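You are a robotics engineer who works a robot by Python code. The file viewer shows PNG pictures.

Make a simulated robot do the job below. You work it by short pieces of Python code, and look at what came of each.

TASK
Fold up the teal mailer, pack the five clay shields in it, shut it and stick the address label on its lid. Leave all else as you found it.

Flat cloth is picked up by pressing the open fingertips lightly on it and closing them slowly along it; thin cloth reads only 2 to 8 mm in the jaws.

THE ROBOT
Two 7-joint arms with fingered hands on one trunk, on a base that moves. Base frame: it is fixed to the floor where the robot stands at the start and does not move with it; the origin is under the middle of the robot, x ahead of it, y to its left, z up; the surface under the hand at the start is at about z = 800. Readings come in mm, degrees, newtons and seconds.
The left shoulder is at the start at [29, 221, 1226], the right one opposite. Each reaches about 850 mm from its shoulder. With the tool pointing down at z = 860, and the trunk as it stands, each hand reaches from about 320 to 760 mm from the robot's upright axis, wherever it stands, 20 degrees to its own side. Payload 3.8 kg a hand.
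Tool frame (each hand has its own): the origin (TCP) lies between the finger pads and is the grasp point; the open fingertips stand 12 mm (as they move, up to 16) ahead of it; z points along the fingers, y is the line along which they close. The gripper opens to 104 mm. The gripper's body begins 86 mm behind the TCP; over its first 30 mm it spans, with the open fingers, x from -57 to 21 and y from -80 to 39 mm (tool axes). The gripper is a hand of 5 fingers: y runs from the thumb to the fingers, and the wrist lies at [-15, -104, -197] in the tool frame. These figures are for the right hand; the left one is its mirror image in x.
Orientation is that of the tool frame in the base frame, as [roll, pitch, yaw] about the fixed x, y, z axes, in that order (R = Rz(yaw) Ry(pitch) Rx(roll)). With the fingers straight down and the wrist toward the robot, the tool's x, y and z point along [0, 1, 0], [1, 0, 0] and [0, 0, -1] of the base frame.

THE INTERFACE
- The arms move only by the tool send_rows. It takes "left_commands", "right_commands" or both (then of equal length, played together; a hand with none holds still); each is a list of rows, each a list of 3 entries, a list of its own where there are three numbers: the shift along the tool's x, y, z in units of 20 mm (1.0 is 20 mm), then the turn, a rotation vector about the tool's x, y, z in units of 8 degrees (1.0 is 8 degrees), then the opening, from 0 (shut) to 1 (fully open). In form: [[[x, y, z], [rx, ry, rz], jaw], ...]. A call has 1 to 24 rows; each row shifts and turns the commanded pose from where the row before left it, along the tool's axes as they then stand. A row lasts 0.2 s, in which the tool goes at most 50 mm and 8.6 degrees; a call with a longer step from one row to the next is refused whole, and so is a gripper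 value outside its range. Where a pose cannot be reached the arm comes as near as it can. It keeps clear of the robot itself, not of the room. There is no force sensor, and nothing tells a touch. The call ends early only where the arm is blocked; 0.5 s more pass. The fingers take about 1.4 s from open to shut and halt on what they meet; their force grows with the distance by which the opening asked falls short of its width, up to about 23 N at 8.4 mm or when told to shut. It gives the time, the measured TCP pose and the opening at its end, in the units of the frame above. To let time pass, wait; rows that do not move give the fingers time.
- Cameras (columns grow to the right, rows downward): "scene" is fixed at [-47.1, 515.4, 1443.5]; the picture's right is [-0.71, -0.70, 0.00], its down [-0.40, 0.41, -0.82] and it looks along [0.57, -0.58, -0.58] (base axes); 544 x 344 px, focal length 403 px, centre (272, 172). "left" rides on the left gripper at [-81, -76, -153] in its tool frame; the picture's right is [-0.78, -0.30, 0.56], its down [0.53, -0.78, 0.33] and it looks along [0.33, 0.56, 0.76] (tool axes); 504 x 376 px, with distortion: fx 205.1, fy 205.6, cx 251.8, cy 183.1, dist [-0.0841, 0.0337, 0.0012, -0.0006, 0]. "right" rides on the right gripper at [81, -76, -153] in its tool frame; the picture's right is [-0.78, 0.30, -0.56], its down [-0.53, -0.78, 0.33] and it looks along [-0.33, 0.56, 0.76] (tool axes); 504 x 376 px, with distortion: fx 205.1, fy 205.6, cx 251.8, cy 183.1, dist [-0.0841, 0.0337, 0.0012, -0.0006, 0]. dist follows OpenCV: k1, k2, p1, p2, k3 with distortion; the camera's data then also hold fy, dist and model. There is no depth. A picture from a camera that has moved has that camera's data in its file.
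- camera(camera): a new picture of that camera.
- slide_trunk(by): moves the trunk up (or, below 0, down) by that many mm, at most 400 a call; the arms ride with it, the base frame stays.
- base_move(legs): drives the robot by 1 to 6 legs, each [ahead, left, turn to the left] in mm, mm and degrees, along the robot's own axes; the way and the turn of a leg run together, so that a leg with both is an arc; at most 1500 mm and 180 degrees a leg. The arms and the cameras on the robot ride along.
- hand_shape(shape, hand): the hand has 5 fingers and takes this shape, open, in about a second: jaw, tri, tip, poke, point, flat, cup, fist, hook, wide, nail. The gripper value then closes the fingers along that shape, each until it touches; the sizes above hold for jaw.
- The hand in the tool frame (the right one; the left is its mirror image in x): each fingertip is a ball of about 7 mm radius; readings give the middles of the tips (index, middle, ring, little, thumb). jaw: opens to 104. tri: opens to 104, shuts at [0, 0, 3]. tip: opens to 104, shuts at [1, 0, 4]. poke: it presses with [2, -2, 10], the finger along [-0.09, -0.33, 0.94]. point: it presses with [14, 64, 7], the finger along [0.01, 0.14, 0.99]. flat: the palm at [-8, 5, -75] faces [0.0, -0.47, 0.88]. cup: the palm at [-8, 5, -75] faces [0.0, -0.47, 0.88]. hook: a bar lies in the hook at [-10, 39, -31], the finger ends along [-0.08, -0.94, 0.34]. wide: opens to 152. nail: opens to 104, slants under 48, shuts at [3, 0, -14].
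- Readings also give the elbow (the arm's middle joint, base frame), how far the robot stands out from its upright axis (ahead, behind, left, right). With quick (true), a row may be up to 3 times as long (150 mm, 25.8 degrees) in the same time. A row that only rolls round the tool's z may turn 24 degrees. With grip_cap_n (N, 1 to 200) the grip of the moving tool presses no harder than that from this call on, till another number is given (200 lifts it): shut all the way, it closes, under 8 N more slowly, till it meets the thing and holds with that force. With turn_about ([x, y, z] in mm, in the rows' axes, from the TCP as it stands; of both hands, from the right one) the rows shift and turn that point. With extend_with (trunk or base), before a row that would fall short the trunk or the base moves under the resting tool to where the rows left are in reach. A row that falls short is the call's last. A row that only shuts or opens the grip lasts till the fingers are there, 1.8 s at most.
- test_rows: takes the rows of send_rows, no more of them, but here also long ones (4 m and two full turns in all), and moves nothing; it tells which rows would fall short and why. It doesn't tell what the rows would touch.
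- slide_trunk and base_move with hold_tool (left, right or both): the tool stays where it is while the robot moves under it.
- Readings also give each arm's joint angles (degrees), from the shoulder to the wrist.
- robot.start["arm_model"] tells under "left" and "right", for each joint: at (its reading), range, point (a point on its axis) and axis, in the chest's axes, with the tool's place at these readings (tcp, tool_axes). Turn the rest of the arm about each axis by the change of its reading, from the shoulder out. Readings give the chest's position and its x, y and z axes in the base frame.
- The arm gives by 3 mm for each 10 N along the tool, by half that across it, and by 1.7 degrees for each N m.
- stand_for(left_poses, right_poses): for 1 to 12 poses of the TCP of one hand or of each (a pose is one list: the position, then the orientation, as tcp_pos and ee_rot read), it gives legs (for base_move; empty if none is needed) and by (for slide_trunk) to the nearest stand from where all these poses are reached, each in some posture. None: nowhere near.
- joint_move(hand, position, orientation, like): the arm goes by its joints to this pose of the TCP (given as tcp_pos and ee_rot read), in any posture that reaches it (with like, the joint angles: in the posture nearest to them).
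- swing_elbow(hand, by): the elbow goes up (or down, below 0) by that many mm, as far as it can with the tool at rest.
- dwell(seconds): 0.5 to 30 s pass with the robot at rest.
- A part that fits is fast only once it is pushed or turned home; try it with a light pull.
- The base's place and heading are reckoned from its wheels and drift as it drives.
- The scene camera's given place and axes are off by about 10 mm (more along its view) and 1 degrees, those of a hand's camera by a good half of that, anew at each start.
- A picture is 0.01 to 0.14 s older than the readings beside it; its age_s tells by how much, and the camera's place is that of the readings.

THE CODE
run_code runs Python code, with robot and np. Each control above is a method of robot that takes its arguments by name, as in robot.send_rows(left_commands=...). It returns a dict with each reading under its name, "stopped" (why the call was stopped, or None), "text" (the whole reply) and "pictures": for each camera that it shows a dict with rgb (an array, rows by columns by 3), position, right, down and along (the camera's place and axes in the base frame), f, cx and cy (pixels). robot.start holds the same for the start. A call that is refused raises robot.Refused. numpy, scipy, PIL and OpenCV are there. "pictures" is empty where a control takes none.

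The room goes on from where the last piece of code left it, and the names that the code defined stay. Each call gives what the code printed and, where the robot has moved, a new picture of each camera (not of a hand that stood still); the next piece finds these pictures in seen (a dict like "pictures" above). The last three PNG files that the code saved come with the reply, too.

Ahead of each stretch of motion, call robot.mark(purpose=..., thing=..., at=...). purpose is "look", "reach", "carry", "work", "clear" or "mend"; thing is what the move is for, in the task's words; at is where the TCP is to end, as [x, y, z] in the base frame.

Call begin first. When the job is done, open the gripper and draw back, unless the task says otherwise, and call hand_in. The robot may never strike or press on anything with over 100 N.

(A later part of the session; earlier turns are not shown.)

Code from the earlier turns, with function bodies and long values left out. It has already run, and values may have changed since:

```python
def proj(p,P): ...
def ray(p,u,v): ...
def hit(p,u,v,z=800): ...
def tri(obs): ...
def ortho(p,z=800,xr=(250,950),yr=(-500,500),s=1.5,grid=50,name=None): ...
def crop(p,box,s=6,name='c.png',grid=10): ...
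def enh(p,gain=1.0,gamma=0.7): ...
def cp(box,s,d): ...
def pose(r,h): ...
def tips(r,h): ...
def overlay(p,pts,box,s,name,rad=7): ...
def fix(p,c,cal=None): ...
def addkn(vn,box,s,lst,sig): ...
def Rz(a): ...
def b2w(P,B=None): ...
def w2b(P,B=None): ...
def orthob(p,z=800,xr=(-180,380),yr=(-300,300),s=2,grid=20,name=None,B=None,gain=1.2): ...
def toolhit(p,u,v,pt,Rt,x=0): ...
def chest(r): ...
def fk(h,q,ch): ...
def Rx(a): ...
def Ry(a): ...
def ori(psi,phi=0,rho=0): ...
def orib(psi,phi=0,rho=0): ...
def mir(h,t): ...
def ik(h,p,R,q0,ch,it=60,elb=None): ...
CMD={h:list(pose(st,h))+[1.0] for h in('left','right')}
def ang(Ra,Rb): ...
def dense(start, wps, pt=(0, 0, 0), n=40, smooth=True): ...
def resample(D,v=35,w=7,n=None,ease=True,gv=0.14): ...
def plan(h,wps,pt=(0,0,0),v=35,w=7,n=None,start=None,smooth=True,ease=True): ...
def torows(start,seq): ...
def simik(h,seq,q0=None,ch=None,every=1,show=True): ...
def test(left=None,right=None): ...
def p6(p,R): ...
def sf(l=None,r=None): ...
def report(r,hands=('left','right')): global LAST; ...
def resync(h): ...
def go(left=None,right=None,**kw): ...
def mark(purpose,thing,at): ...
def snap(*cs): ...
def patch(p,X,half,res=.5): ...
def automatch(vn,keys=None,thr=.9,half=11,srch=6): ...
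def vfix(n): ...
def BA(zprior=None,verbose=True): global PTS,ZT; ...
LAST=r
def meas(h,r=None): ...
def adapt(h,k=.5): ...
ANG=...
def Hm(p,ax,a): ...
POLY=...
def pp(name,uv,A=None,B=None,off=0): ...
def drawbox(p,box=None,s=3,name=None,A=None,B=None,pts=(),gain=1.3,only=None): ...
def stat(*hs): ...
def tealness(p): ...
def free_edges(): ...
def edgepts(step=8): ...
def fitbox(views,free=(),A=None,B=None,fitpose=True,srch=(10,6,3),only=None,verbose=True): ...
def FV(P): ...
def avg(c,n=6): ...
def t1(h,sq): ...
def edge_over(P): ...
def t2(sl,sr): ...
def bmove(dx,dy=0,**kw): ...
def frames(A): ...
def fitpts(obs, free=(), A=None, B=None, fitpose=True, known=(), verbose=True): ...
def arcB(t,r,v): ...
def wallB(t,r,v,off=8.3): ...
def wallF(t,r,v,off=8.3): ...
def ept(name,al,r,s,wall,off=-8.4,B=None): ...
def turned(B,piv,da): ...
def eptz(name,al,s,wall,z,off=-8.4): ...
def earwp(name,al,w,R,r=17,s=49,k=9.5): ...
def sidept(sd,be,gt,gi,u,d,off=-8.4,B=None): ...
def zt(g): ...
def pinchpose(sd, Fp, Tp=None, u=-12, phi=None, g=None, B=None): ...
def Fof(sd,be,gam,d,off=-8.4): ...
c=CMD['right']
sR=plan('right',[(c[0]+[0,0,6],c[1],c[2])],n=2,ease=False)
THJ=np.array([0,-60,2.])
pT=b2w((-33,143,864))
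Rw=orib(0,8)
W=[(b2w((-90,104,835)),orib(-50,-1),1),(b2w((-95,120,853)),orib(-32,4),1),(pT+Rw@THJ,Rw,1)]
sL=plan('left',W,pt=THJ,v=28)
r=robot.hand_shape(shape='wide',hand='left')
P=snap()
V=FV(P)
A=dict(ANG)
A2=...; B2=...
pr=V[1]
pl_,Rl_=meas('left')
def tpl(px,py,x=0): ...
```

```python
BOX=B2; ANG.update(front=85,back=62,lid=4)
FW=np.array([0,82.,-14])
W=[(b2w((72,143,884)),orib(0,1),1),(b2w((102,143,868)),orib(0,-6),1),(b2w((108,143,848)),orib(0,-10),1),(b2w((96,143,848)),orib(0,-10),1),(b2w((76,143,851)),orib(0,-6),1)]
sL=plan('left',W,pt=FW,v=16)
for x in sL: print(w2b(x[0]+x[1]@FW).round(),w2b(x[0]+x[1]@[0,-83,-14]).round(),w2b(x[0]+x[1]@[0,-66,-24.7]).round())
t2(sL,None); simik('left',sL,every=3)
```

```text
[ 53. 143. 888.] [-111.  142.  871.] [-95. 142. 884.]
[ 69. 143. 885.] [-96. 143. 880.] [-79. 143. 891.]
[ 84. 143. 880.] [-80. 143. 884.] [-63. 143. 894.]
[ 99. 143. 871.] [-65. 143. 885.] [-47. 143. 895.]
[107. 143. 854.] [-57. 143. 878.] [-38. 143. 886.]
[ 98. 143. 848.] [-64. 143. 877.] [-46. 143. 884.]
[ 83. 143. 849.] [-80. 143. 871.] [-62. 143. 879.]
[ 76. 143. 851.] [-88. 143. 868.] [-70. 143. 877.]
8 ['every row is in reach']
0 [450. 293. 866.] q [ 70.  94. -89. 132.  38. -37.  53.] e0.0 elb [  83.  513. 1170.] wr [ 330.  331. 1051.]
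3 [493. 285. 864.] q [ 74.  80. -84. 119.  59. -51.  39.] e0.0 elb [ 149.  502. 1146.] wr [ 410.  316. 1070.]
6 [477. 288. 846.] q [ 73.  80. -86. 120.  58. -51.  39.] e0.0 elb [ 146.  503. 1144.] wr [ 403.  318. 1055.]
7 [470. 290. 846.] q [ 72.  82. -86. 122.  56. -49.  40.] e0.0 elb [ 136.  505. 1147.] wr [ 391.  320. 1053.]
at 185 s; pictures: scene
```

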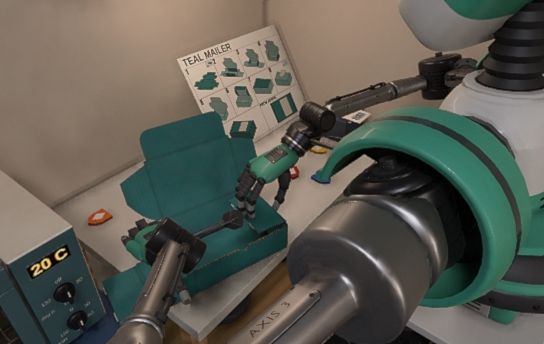

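```python
a=plan('left',W[:3],pt=FW,v=18); b=plan('left',W[3:],pt=FW,v=10,start=a[-1])
mark('mend','teal mailer back wall',b[-1][0])
r=go(a+b,None)
P=snap(); V=FV(P)
A=dict(ANG); A.update(outR=92,topR=30,inR=58,earFR=90,earBR=95,earBL=30)
A2,B2=fitbox(V,free=('front','back','lid','earBL'),A=A,srch=(12,8,6,3),only=[k for k in POLY if k not in('earBR','earFR','outR','topR','inR')])
stat(); print(r['left_fingertips'])
for k,p in zip(P,V): drawbox(p,s=2,name=k+'.png',A=A2,B=B2,pts=list(tips(r,'right'))+list(tips(r,'left')))
```

```text
left t 187.9 tcp [471.7 289.1 847.4] err [ 1.9 -0.5  1.8] rot [-0.1 -0.3  0.5] gap 151.8 q [ 71.  82. -85. 122.  56. -49.  41.] elb [ 138.  506. 1144.]
right t 187.9 tcp [422.6  65.8 878.1] err [ 0.9 -0.   7.2] rot [ 1.3 -0.  -0. ] gap 53.0 q [ 73.  40. -87. 114.  75. -36.  -8.] elb [ 294. -384. 1078.]
["left joints allow a turn about the tool's z of: [200.0, -130.0]"]
n [40, 94, 106] med 0.45 c [445.9 149.4] a -8.96 {'front': np.float64(75.9), 'back': np.float64(60.8), 'lid': np.float64(5.7), 'earBL': np.float64(32.8)}
left defl [2.2 0.  1.7] tips [[80.2, 138.4, 854.4], [79.3, 154.4, 852.1], [-87.4, 142.5, 870.5]] tool [[-5.2, 84.1, -15.4], [10.8, 83.6, -13.1], [0.4, -84.2, -14.8]]
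right defl [1.  0.6 7.4] tips [[-17.0, -53.2, 882.5], [-0.4, -47.7, 883.9], [-11.3, -117.9, 867.4]] tool [[5.9, 32.7, 3.2], [-10.7, 38.3, 3.0], [0.2, -33.8, 3.1]]
[[-5.2, 84.1, -15.4], [10.8, 83.6, -13.1], [27.1, 84.1, -16.7], [46.4, 78.4, -37.8], [0.4, -84.2, -14.8]]
at 188 s; pictures: scene, left, left.png, right.png, scene.png
```

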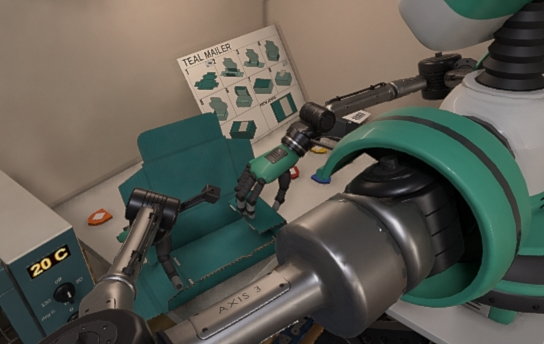

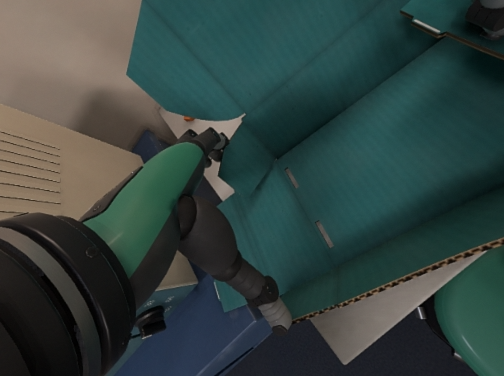

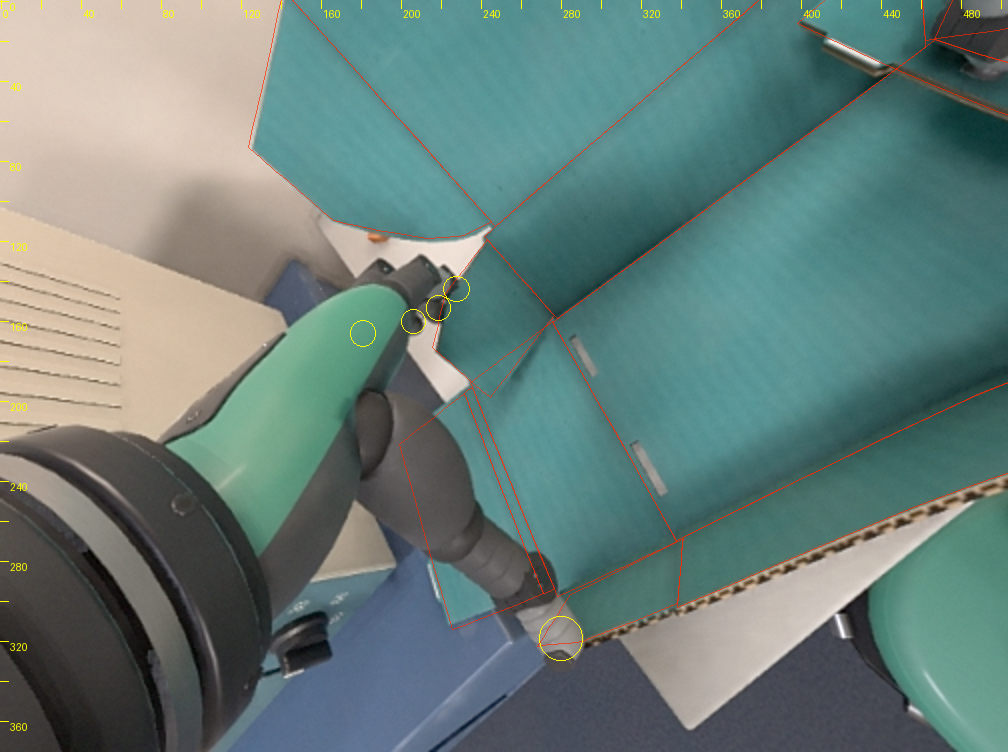

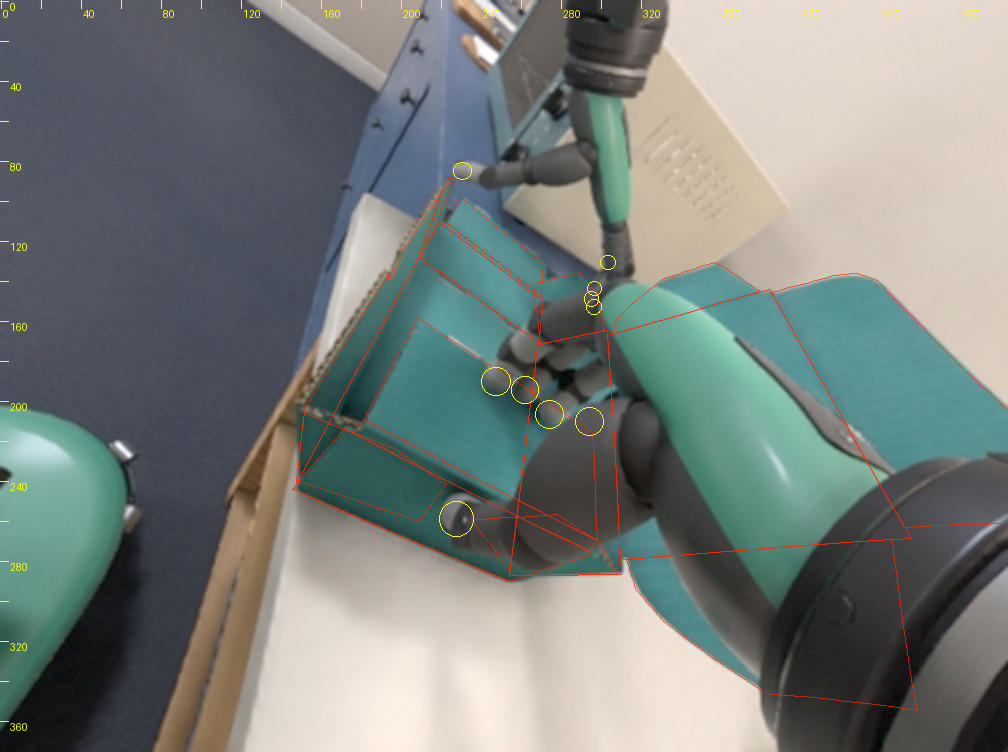

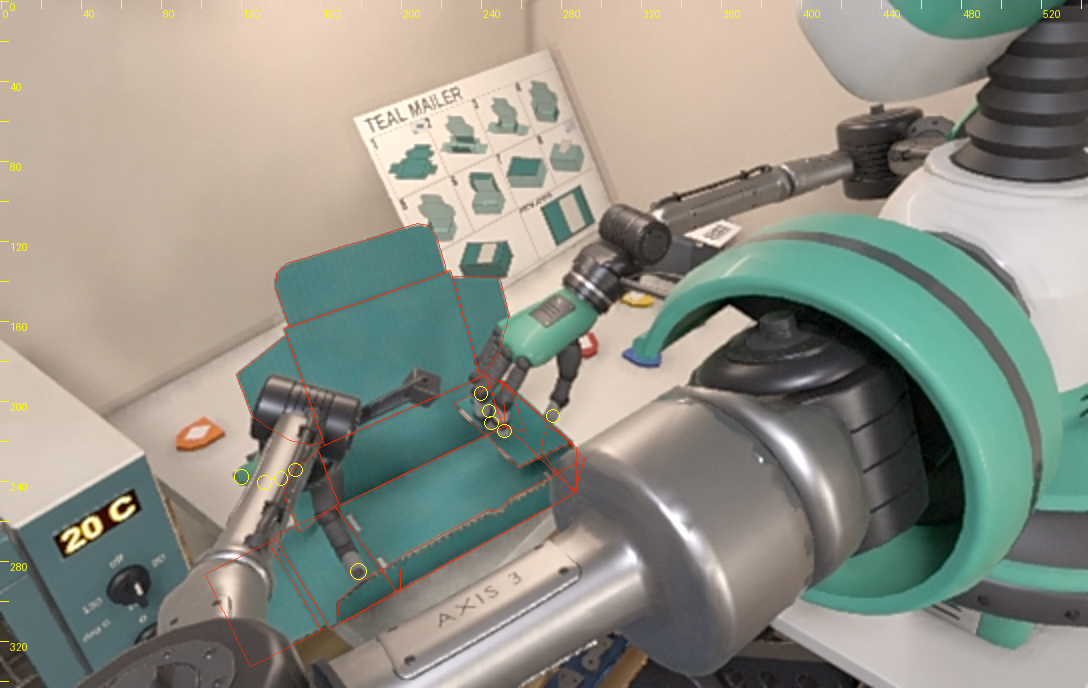

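```python
BOX=B2; ANG.update(A2)
c=CMD['left']; f0=w2b(c[0]+c[1]@FW); print(f0, w2b(tips(LAST,'left')).round(1))
Rc=c[1]; psiL=-10.9-BOX['a']
W=[(b2w((f0[0]-15,f0[1]+7,852)),orib(psiL,-6),1),(b2w((f0[0]-17,f0[1]+7,853)),orib(psiL,-1),1)]
sL=plan('left',W,pt=FW,v=7,w=2.5)
for x in sL: print(w2b(x[0]+x[1]@FW).round(),w2b(x[0]+x[1]@[0,-83,-14]).round())
r=go(sL,None)
P=snap(); V=FV(P)
A=dict(ANG); A.update(earBL=42,front=80)
A2,B2=fitbox(V,free=('front','back','lid','earBL'),A=A,srch=(10,6,3),only=[k for k in POLY if k not in('earBR','earFR','outR','topR','inR')])
BOX=B2; stat(); print(r['left_fingertips'])
for k,p in zip(P,V): drawbox(p,s=2,name=k+'.png',A=A2,B=B2,pts=list(tips(r,'right'))+list(tips(r,'left')))
```

```text
[ 84.75059849 139.40630894 851.        ] [[ 88.8 134.6 854.4]
 [ 88.4 150.6 852.1]
 [ 89.7 166.9 855.7]
 [ 86.6 186.3 877.2]
 [-78.6 144.4 870.5]]
[ 82. 141. 851.] [-82. 146. 868.]
[ 77. 143. 851.] [-87. 149. 869.]
[ 71. 146. 852.] [-93. 152. 869.]
[ 69. 146. 852.] [-96. 152. 865.]
[ 68. 146. 853.] [-97. 152. 859.]
[ 68. 146. 853.] [-97. 152. 856.]
left t 190.6 tcp [454.6 301.7 839.7] err [-0.3  2.6 -0.7] rot [-0.   0.4  0.3] gap 152.0 q [ 68.  88. -86. 126.  48. -42.  45.] elb [ 110.  511. 1155.]
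right t 190.6 tcp [420.8  68.5 880.9] err [-0.9  2.7 10. ] rot [ 1.3 -0.7  0.1] gap 52.1 q [ 73.  40. -87. 114.  75. -36.  -8.] elb [ 295. -388. 1081.]
["left joints allow a turn about the tool's z of: [200.0, -130.0]"]
n [41, 87, 107] med 0.30 c [446.3 150.5] a -9.27 {'front': np.float64(75.2), 'back': np.float64(61.8), 'lid': np.float64(4.6), 'earBL': np.float64(52.8)}
left defl [-0.9  2.3 -0.8] tips [[66.1, 142.6, 853.0], [68.0, 159.5, 850.7], [-99.9, 152.9, 856.6]] tool [[-6.1, 82.1, -15.3], [10.8, 83.6, -13.1], [0.4, -84.2, -14.8]]
right defl [-1.6  3.4  9.3] tips [[-16.6, -51.2, 884.6], [0.0, -50.8, 885.3], [-12.7, -118.2, 870.9]] tool [[5.5, 33.7, 4.1], [-11.1, 34.6, 3.7], [0.0, -34.6, 2.1]]
[[-6.1, 82.1, -15.3], [10.8, 83.6, -13.1], [27.1, 84.1, -16.7], [46.4, 78.4, -37.8], [0.4, -84.2, -14.8]]
at 191 s; pictures: scene, left, left.png, right.png, scene.png
```

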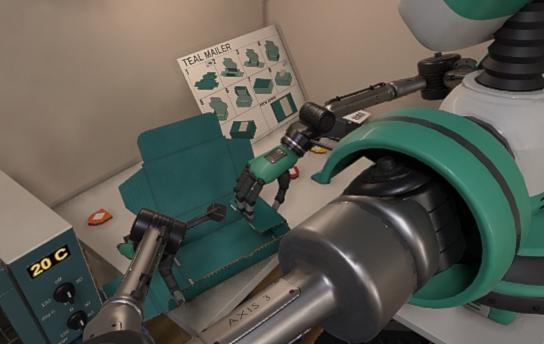

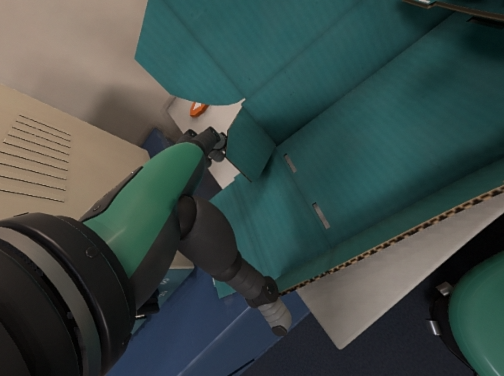

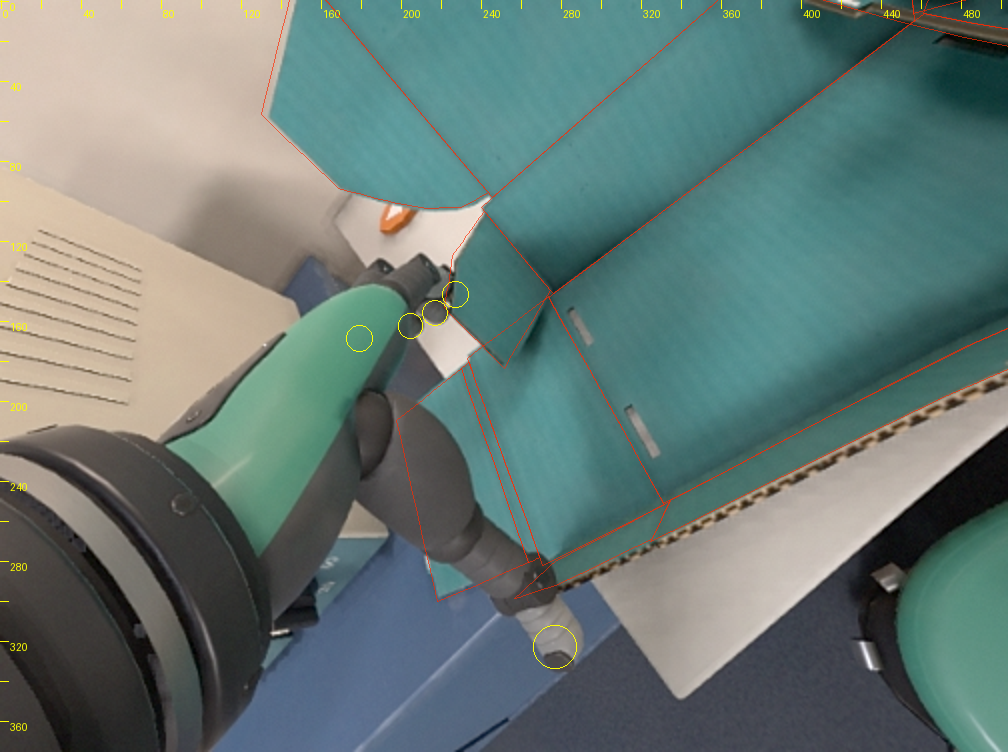

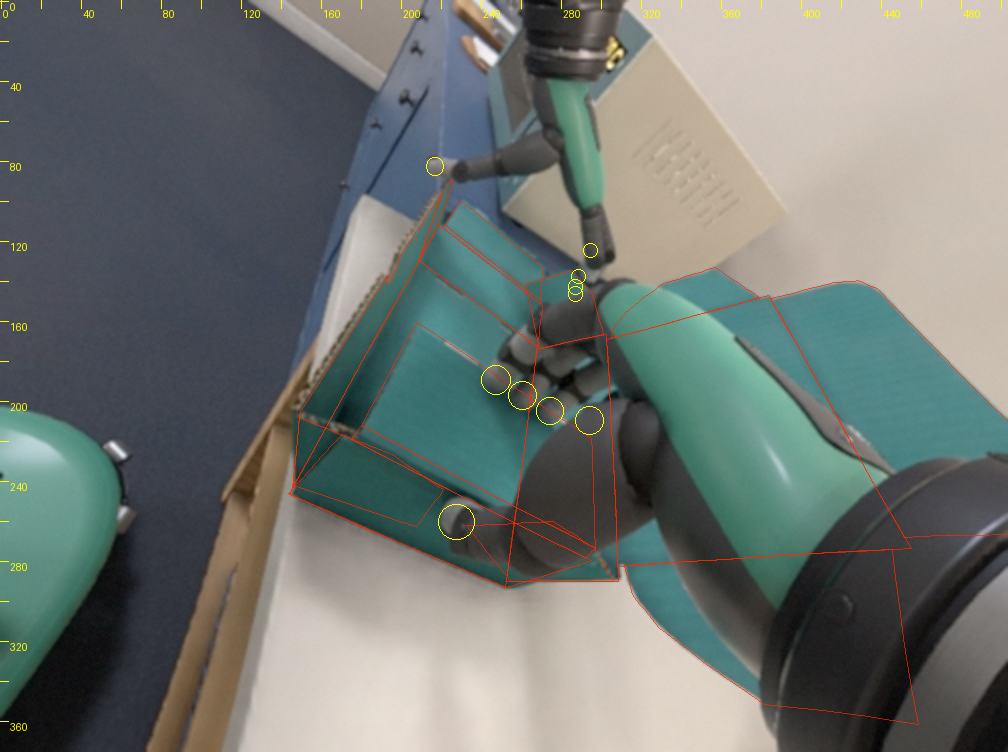

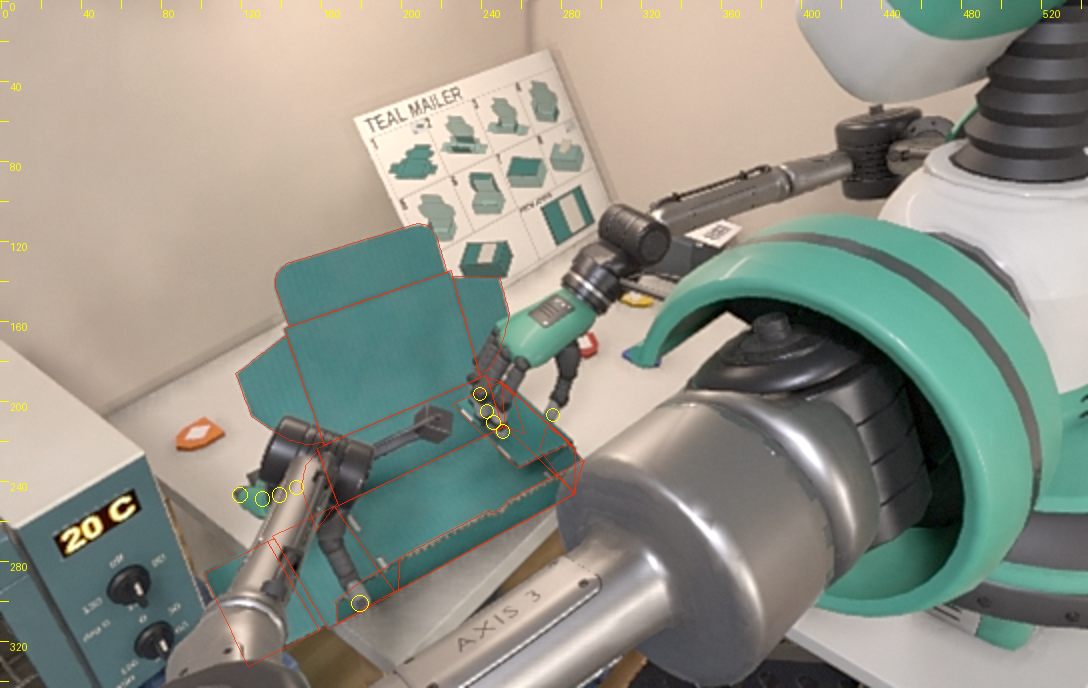

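```python
ANG.update(A2)
sR=plan('right',[pinchpose('R',(54,892),(117,862),u=-12)],n=3,ease=False)
sL=[CMD['left']]+plan('left',[(b2w((-18,136,844)),orib(0,0),.86)],n=6)
t2(sL,sR)
mark('work','teal mailer front and back walls',sL[-1][0])
r=go(sL,sR)
P=snap(); V=FV(P)
A=dict(ANG); A.update(earBL=42,front=89,back=88,lid=0,earFL=5,topR=28,inR=50,outR=91,earBR=91,earFR=91)
A2,B2=fitbox(V,free=('front','back','lid','earBL'),A=A,srch=(14,10,6,3),only=[k for k in POLY if k not in('earBR','earFR','outR','topR','inR')])
BOX=B2; stat(); print(r['left_fingertips'])
for k,p in zip(P,V): drawbox(p,s=2,name=k+'.png',A=A2,B=B2,pts=list(tips(r,'right'))+list(tips(r,'left')))
```

```text
7 ['every row is in reach']
left t 192.5 tcp [451.3 289.4 844. ] err [0.9 1.8 0. ] rot [-0.2 -0.1  0.1] gap 145.2 q [ 67.  88. -86. 129.  43. -43.  51.] elb [ 110.  510. 1156.]
right t 192.5 tcp [421.4  66.  884. ] err [1.2 0.5 0.5] rot [0.1 0.1 0.2] gap 55.0 q [ 66.  45. -85. 115.  89. -24. -28.] elb [ 273. -408. 1065.]
["left joints allow a turn about the tool's z of: [210.0, -130.0]", "right joints allow a turn about the tool's z of: [0.0, -170.0]"]
n [34, 90, 108] med 0.51 c [446.7 142.6] a -9.34 {'front': np.float64(74.0), 'back': np.float64(67.7), 'lid': np.float64(2.8), 'earBL': np.float64(64.9)}
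left defl [1.  1.9 0.2] tips [[59.0, 141.2, 855.1], [59.0, 156.3, 854.1], [-96.1, 148.5, 854.7]] tool [[-4.7, 78.3, -10.9], [10.4, 78.3, -10.0], [3.0, -76.8, -10.8]]
right defl [0.9 0.8 0.1] tips [[-18.6, -47.5, 894.7], [-2.2, -45.9, 895.8], [-12.0, -110.5, 865.4]] tool [[6.0, 33.6, 4.2], [-10.4, 35.5, 3.8], [-0.4, -35.8, 3.5]]
[[-4.7, 78.3, -10.9], [10.4, 78.3, -10.0], [27.2, 74.6, -10.2], [43.9, 72.2, -31.2], [3.0, -76.8, -10.8]]
at 193 s; pictures: scene, right, left, left.png, right.png, scene.png
```

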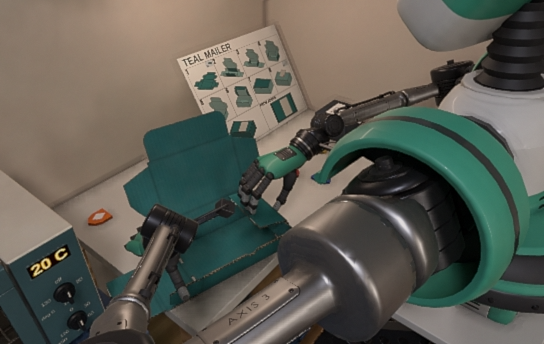

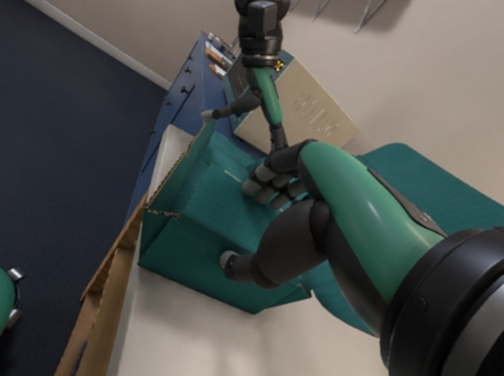

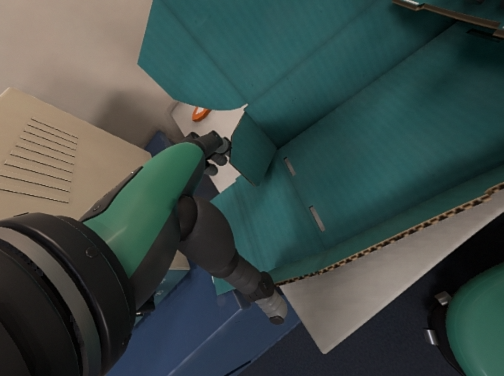

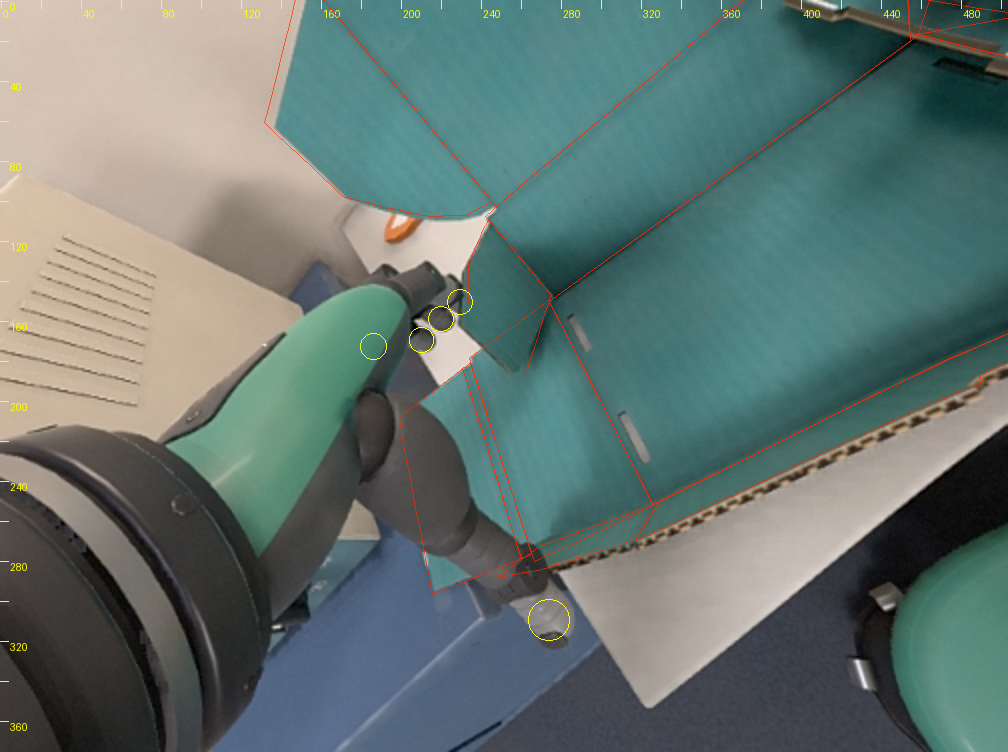

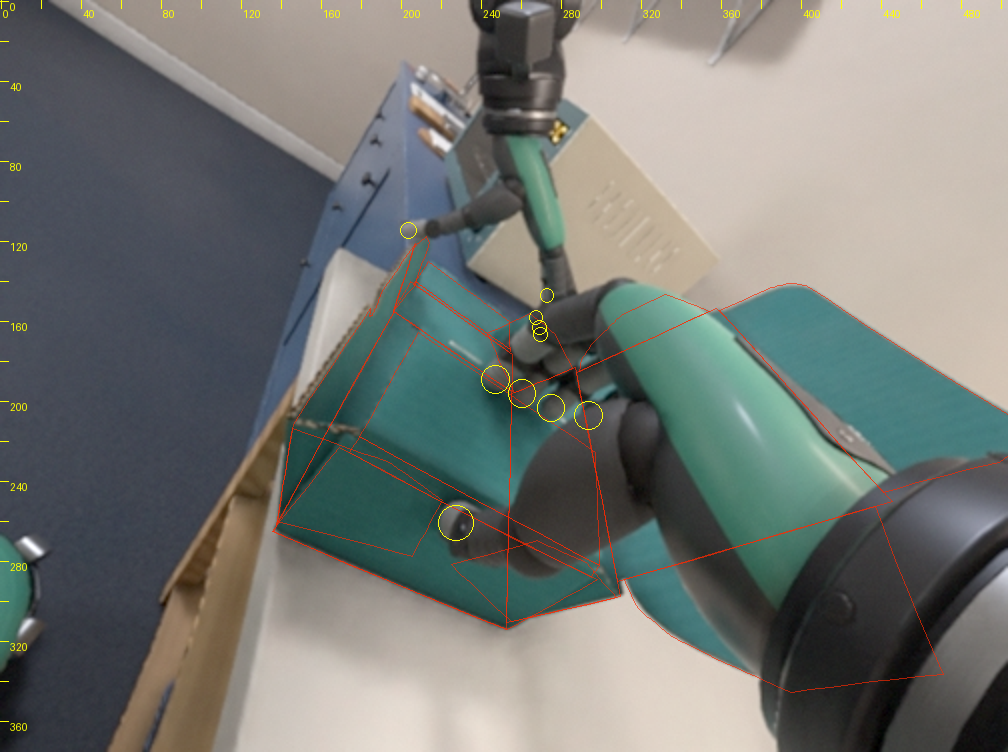

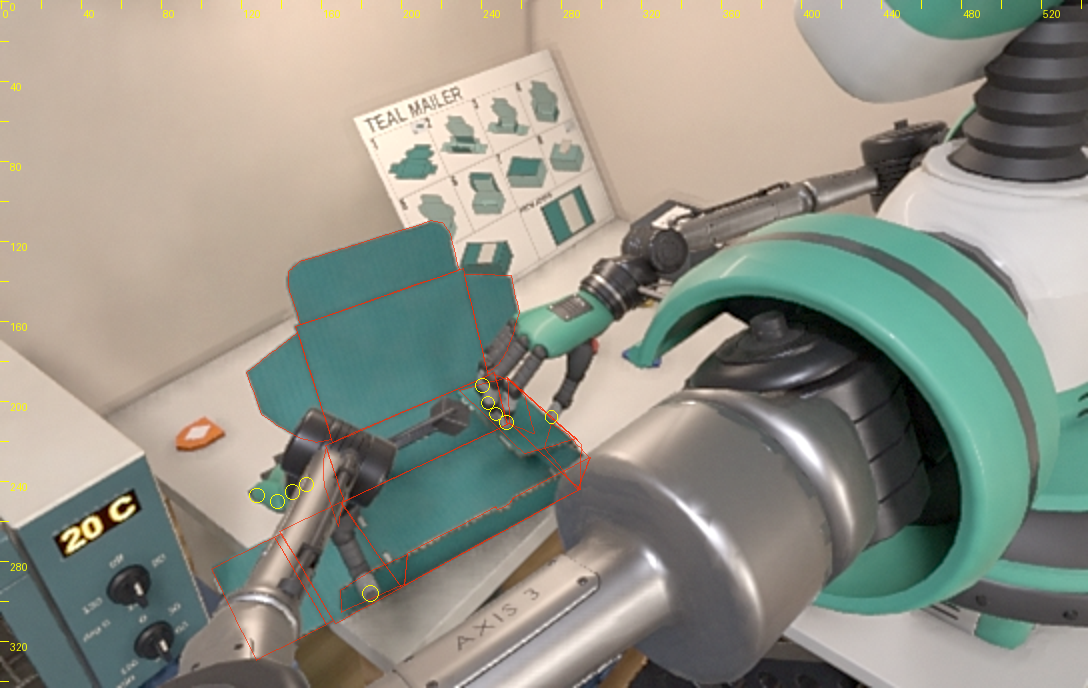

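```python
for k,p in zip(P,V):
    if k=='left': drawbox(p,box=(190,90,310,210),s=8,name=k+'.png',A=A2,B=B2,pts=list(tips(r,'left')),gain=1.6)
    if k=='right': drawbox(p,box=(180,80,300,200),s=8,name=k+'.png',A=A2,B=B2,pts=list(tips(r,'left')),gain=1.8)
    if k=='scene': drawbox(p,box=(110,190,230,320),s=7,name=k+'.png',A=A2,B=B2,pts=list(tips(r,'left')),gain=1.8)
```

```text
at 193 s; pictures: left.png, right.png, scene.png
```

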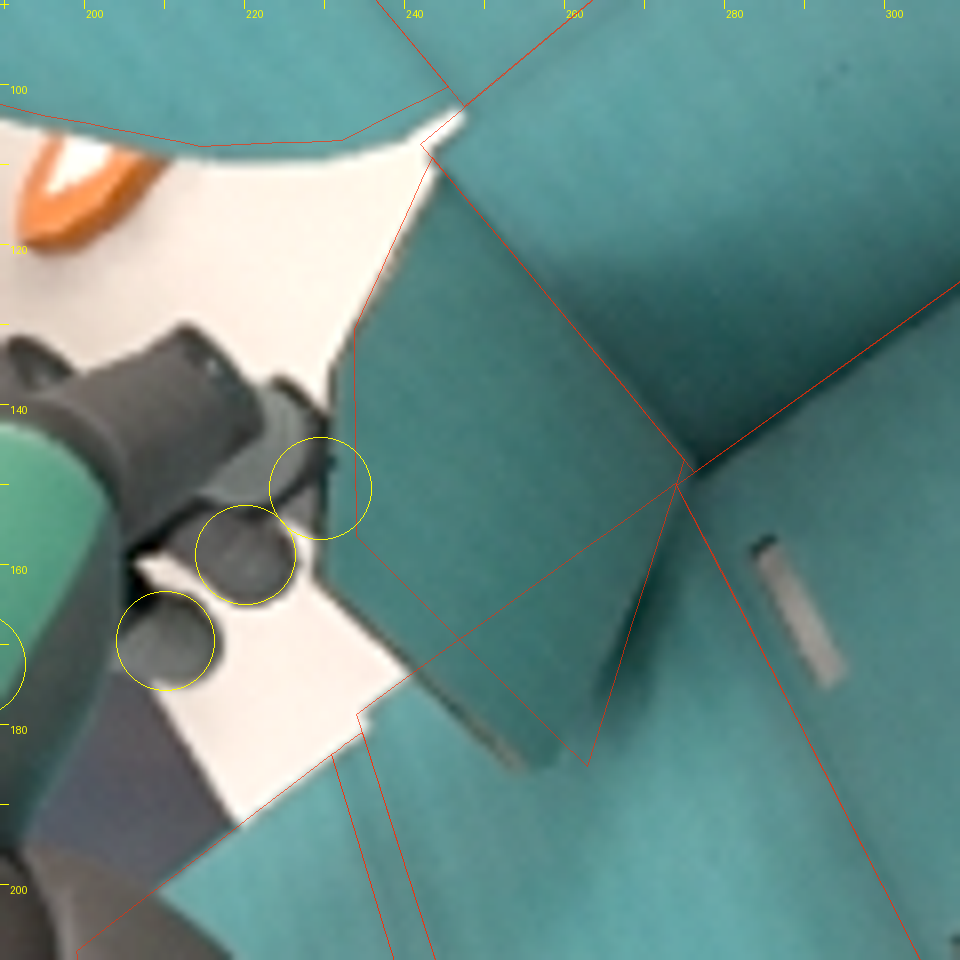

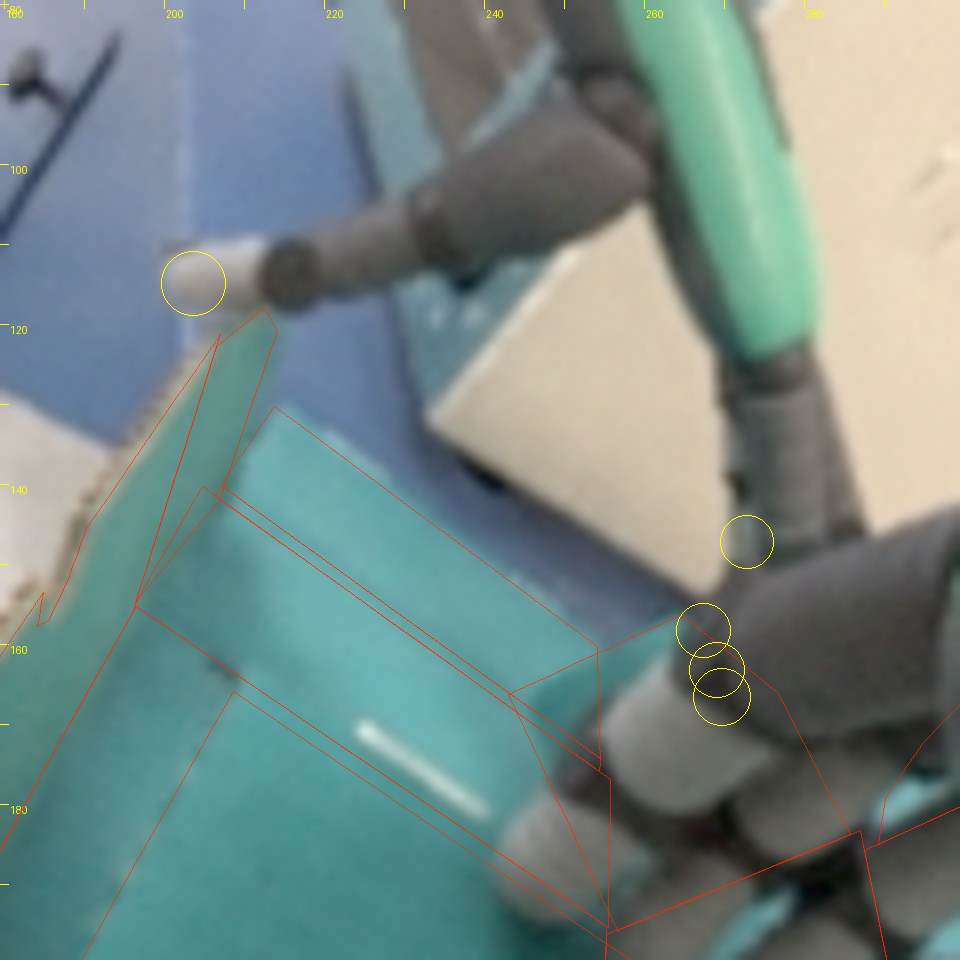

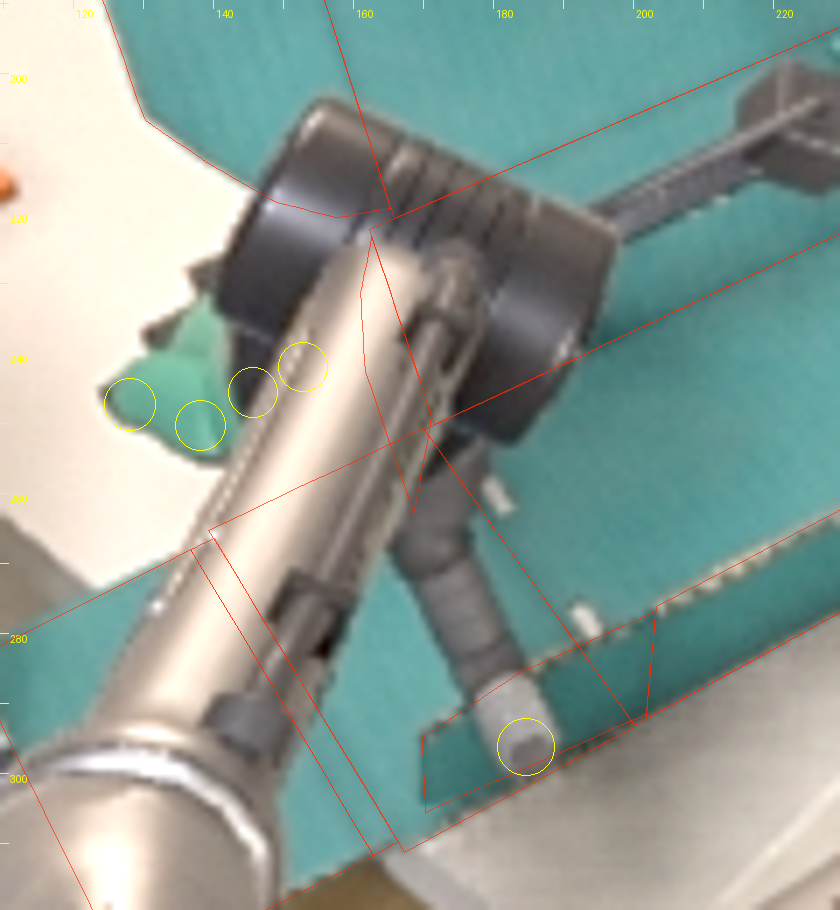

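```python
ANG.update(A2); ANG.update(earBL=30)
R0_=orib(0,0)
W=[(b2w((62,141,885)),R0_,1),(b2w((95,136,950)),R0_,1),(b2w((135,131,988)),R0_,1),(b2w((162,131,980)),R0_,1),(b2w((162,131,950)),R0_,1)]
a=plan('left',W,pt=FW,v=26)
def wingpt(t,r,v,off=8.4): 
    c,s=np.cos(np.radians(t)),np.sin(np.radians(t)); return b2w((67+r*c+off*s,v,802+r*s-off*c))
b=plan('left',[(wingpt(t,164,131),R0_,1) for t in(64,72,81,89.5)],pt=FW,v=16,start=a[-1])
print([w2b(x[0]+x[1]@FW).round().tolist() for x in a+b]); t2(a+b,None); simik('left',a+b,every=4)
mark('reach','teal mailer lid wing',a[-1][0]); r=go(a,None)
mark('work','teal mailer back wall',b[-1][0]); r=go(b,None)
P=snap(); V=FV(P)
A=dict(ANG); A.update(back=86,lid=3,wingL=2)
A2,B2=fitbox(V,free=('front','back','lid','earBL','wingL'),A=A,srch=(14,10,6,3),only=[k for k in POLY if k not in('earBR','earFR','outR','topR','inR')])
BOX=B2; stat()
for k,p in zip(P,V): drawbox(p,s=2,name=k+'.png',A=A2,B=B2,pts=list(tips(r,'right'))+list(tips(r,'left')))
```

```text
[[62.0, 143.0, 870.0], [63.0, 140.0, 894.0], [72.0, 138.0, 916.0], [85.0, 137.0, 937.0], [99.0, 135.0, 956.0], [114.0, 133.0, 975.0], [134.0, 131.0, 988.0], [157.0, 131.0, 984.0], [162.0, 131.0, 962.0], [162.0, 131.0, 950.0], [155.0, 131.0, 947.0], [141.0, 131.0, 947.0], [128.0, 131.0, 955.0], [114.0, 131.0, 960.0], [99.0, 131.0, 963.0], [84.0, 131.0, 965.0], [77.0, 131.0, 966.0]]
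17 ['every row is in reach']
0 [450. 287. 856.] q [ 68.  89. -85. 130.  45. -45.  50.] e0.0 elb [ 105.  513. 1159.] wr [ 349.  318. 1053.]
4 [486. 273. 942.] q [ 77.  85. -76. 128.  61. -57.  42.] e0.0 elb [ 128.  510. 1162.] wr [ 385.  305. 1139.]
8 [547. 259. 948.] q [ 79.  73. -75. 116.  62. -60.  39.] e0.0 elb [ 185.  491. 1146.] wr [ 446.  291. 1145.]
12 [513. 264. 941.] q [ 77.  79. -76. 123.  61. -58.  42.] e0.0 elb [ 156.  502. 1152.] wr [ 412.  296. 1138.]
16 [463. 273. 952.] q [ 77.  89. -76. 133.  62. -58.  43.] e0.0 elb [ 108.  513. 1169.] wr [ 362.  305. 1149.]
left t 195.9 tcp [546.6 258.6 939.2] err [-0.3 -0.2  3.2] rot [-0.2 -0.2  0.2] gap 151.7 q [ 84.  73. -83. 116.  62. -57.  41.] elb [ 183.  492. 1152.]
right t 195.9 tcp [421.4  66.4 883.9] err [1.2 0.9 0.4] rot [0.1 0.1 0.2] gap 54.6 q [ 68.  46. -86. 115.  90. -23. -28.] elb [ 272. -409. 1067.]
["left joints allow a turn about the tool's z of: [190.0, -140.0]"]
left t 197.8 tcp [463.7 274.2 952.4] err [0.9 1.5 0.5] rot [-0.2 -0.2  0.2] gap 151.7 q [ 83.  89. -81. 133.  63. -57.  43.] elb [ 106.  514. 1170.]
right t 197.8 tcp [421.4  66.5 883.9] err [1.2 1.  0.4] rot [0.1 0.1 0.2] gap 54.6 q [ 68.  46. -86. 115.  90. -23. -28.] elb [ 272. -409. 1067.]
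["left joints allow a turn about the tool's z of: [210.0, -120.0]"]
n [45, 83, 111] med 0.60 c [446.8 154.8] a -9.69 {'front': np.float64(72.8), 'back': np.float64(90.6), 'lid': np.float64(3.4), 'earBL': np.float64(25.6), 'wingL': np.float64(-1.6)}
left defl [0.5 2.1 0.8] tips [[78.7, 116.5, 966.3], [79.4, 132.7, 967.2], [-86.1, 119.4, 967.5]] tool [[-5.0, 82.1, -13.6], [11.2, 83.0, -14.5], [-0.4, -82.6, -15.4]]
right defl [1.4 1.5 0.7] tips [[-16.5, -59.2, 894.6], [-0.1, -57.5, 895.7], [-9.5, -122.1, 865.3]] tool [[6.0, 33.6, 4.2], [-10.4, 35.5, 3.8], [-0.4, -35.8, 3.5]]
at 198 s; pictures: scene, left, left.png, right.png, scene.png
```

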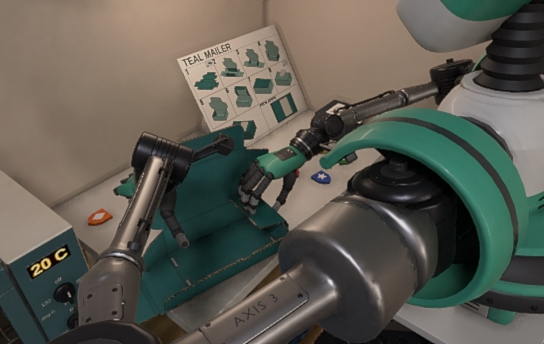

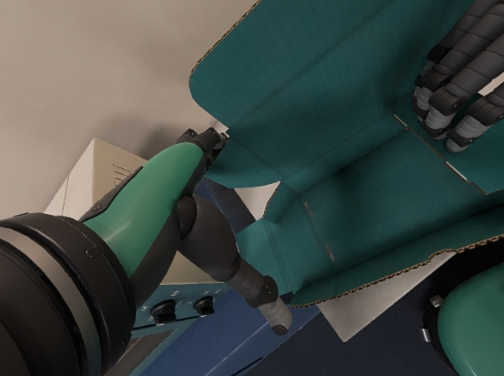

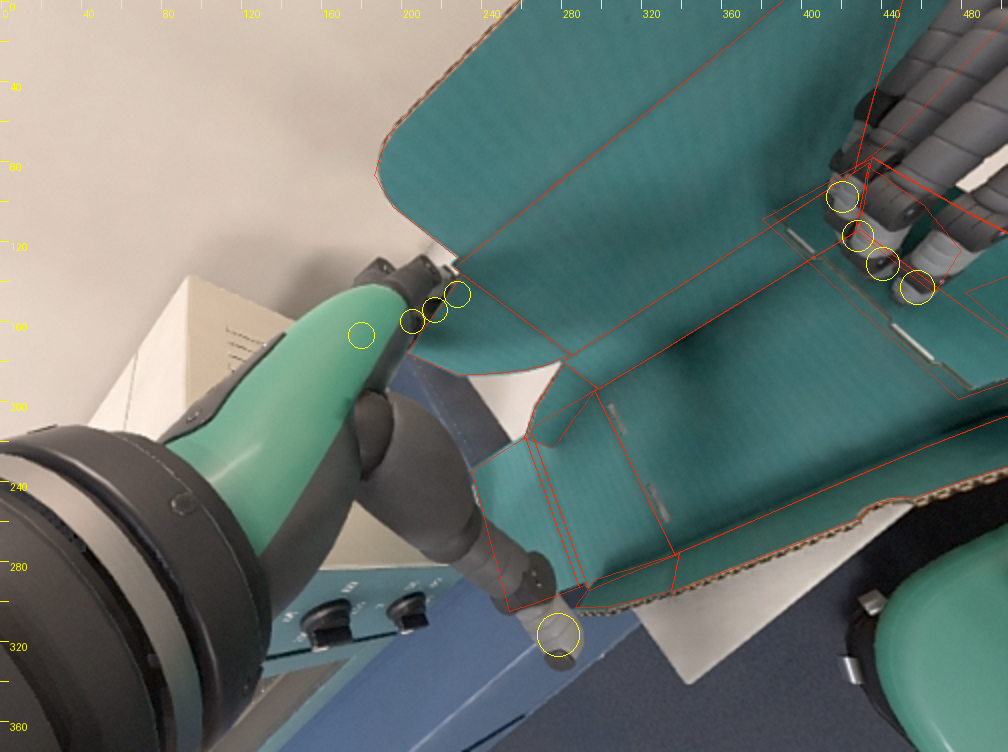

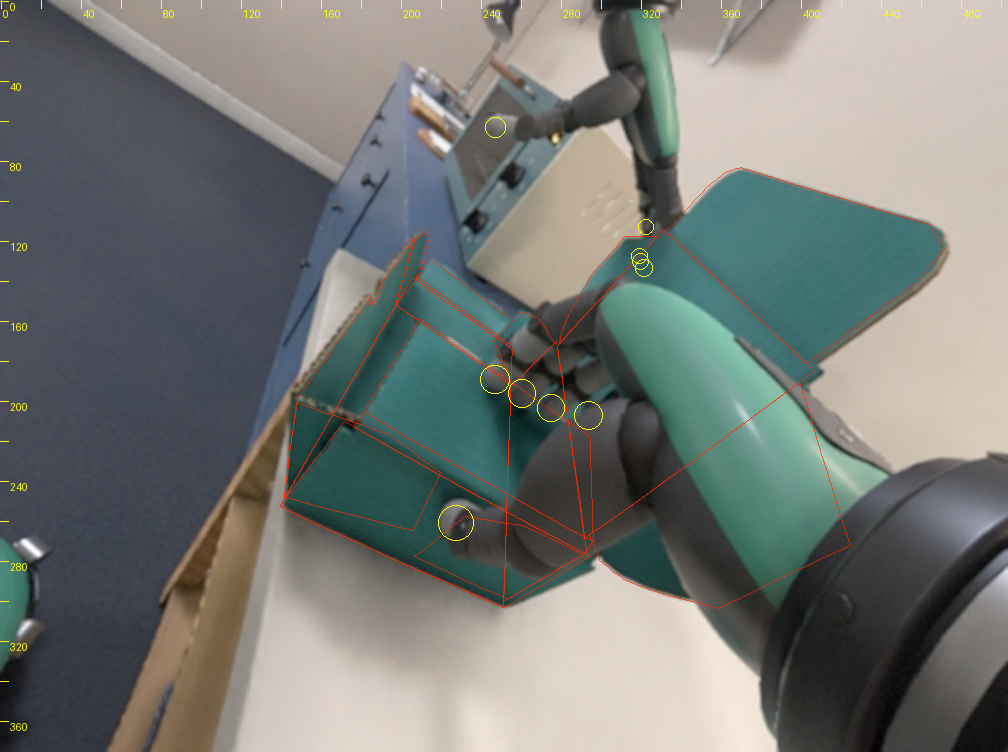

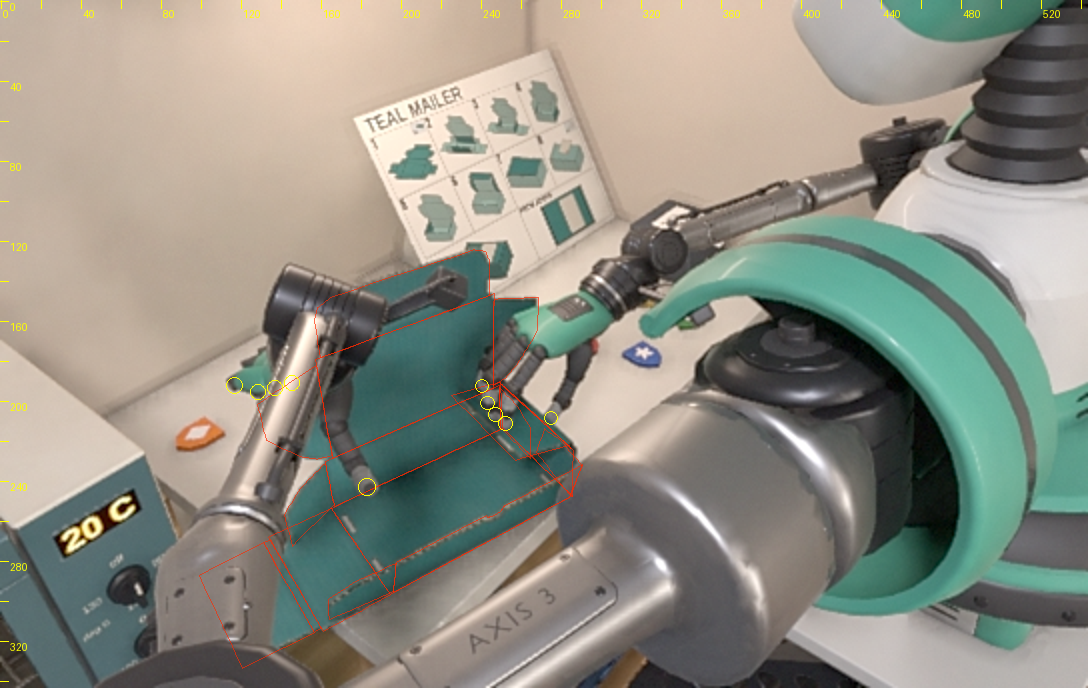

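```python
A2,B2=fitbox(V,free=('front','back','lid','earBL','wingL','pit'),A=A2,B=B2,srch=(8,6,3),only=[k for k in POLY if k not in('earBR','earFR','outR','topR','inR')])
ANG.update(A2); ANG['pit']=0
def dz(h): return meas(h)[0][2]-CMD[h][0][2]
s=plan('right',[pinchpose('R',(55,883),(118,860),u=-12),pinchpose('R',(54,872),(117.5,854),u=-12)],n=3,ease=False)
mark('work','teal mailer right side wall',s[-1][0])
r=go(None,s); stat('right')
if dz('right')<4:
    s=plan('right',[pinchpose('R',(55,860),(117,849),u=-12)],n=2,ease=False); r=go(None,s); stat('right')
if dz('right')<4:
    s=plan('right',[pinchpose('R',(58,848),(117,843),u=-12)],n=2,ease=False); r=go(None,s); stat('right')
P=snap(); V=FV(P)
A=dict(ANG); A.update(topR=55,inR=72,outR=90)
A2,B2=fitbox(V,free=('front','back','lid','earBL','wingL'),A=A,srch=(10,6,3),only=[k for k in POLY if k not in('earBR','earFR','outR','topR','inR')])
for k,p in zip(P,V): drawbox(p,s=2,name=k+'.png',A=A2,B=B2,pts=list(tips(r,'right'))+list(tips(r,'left')))
```

```text
n [47, 80, 112] med 0.47 c [447.1 154.7] a -9.69 {'front': np.float64(73.1), 'back': np.float64(90.3), 'lid': np.float64(2.9), 'earBL': np.float64(26.0), 'wingL': np.float64(-1.2), 'pit': np.float64(-0.6)}
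left t 198.9 tcp [463.7 274.2 952.2] err [0.9 1.5 0.3] rot [-0.2 -0.2  0.2] gap 151.7 q [ 83.  89. -81. 133.  63. -57.  43.] elb [ 107.  511. 1171.]
right t 198.9 tcp [422.1  71.2 872.3] err [1.8 0.3 2.4] rot [ 0.4 -0.1 -0. ] gap 43.7 q [ 72.  40. -88. 113.  78. -32. -13.] elb [ 295. -389. 1075.]
["right joints allow a turn about the tool's z of: [160.0, -170.0]"]
right defl [1.6 1.4 2.8] tips [[-16.5, -57.8, 876.9], [1.7, -55.2, 877.6], [-10.3, -111.4, 862.2]] tool [[6.2, 28.9, 3.6], [-12.0, 31.6, 3.7], [0.0, -26.7, 2.8]]
left t 199.9 tcp [462.8 272.7 953. ] err [-0.   0.   1.1] rot [-0.2 -0.2  0.2] gap 151.7 q [ 82.  89. -81. 133.  63. -57.  43.] elb [ 107.  511. 1171.]
right t 199.9 tcp [421.8  73.2 870.7] err [1.4 1.9 9.2] rot [ 1.4 -0.6 -0.2] gap 48.7 q [ 75.  38. -89. 112.  75. -37.  -8.] elb [ 304. -374. 1081.]
["right joints allow a turn about the tool's z of: [160.0, -170.0]"]
right defl [1.5 3.  9.7] tips [[-17.6, -53.8, 873.0], [0.1, -55.8, 875.3], [-11.5, -114.9, 861.3]] tool [[6.8, 30.7, 3.8], [-10.9, 29.2, 1.3], [0.5, -31.6, 3.2]]
n [37, 75, 109] med 0.56 c [446.3 158.9] a -9.43 {'front': np.float64(72.4), 'back': np.float64(92.0), 'lid': np.float64(0.7), 'earBL': np.float64(24.6), 'wingL': np.float64(-1.5)}
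at 200 s; pictures: scene, right, left.png, right.png, scene.png
```

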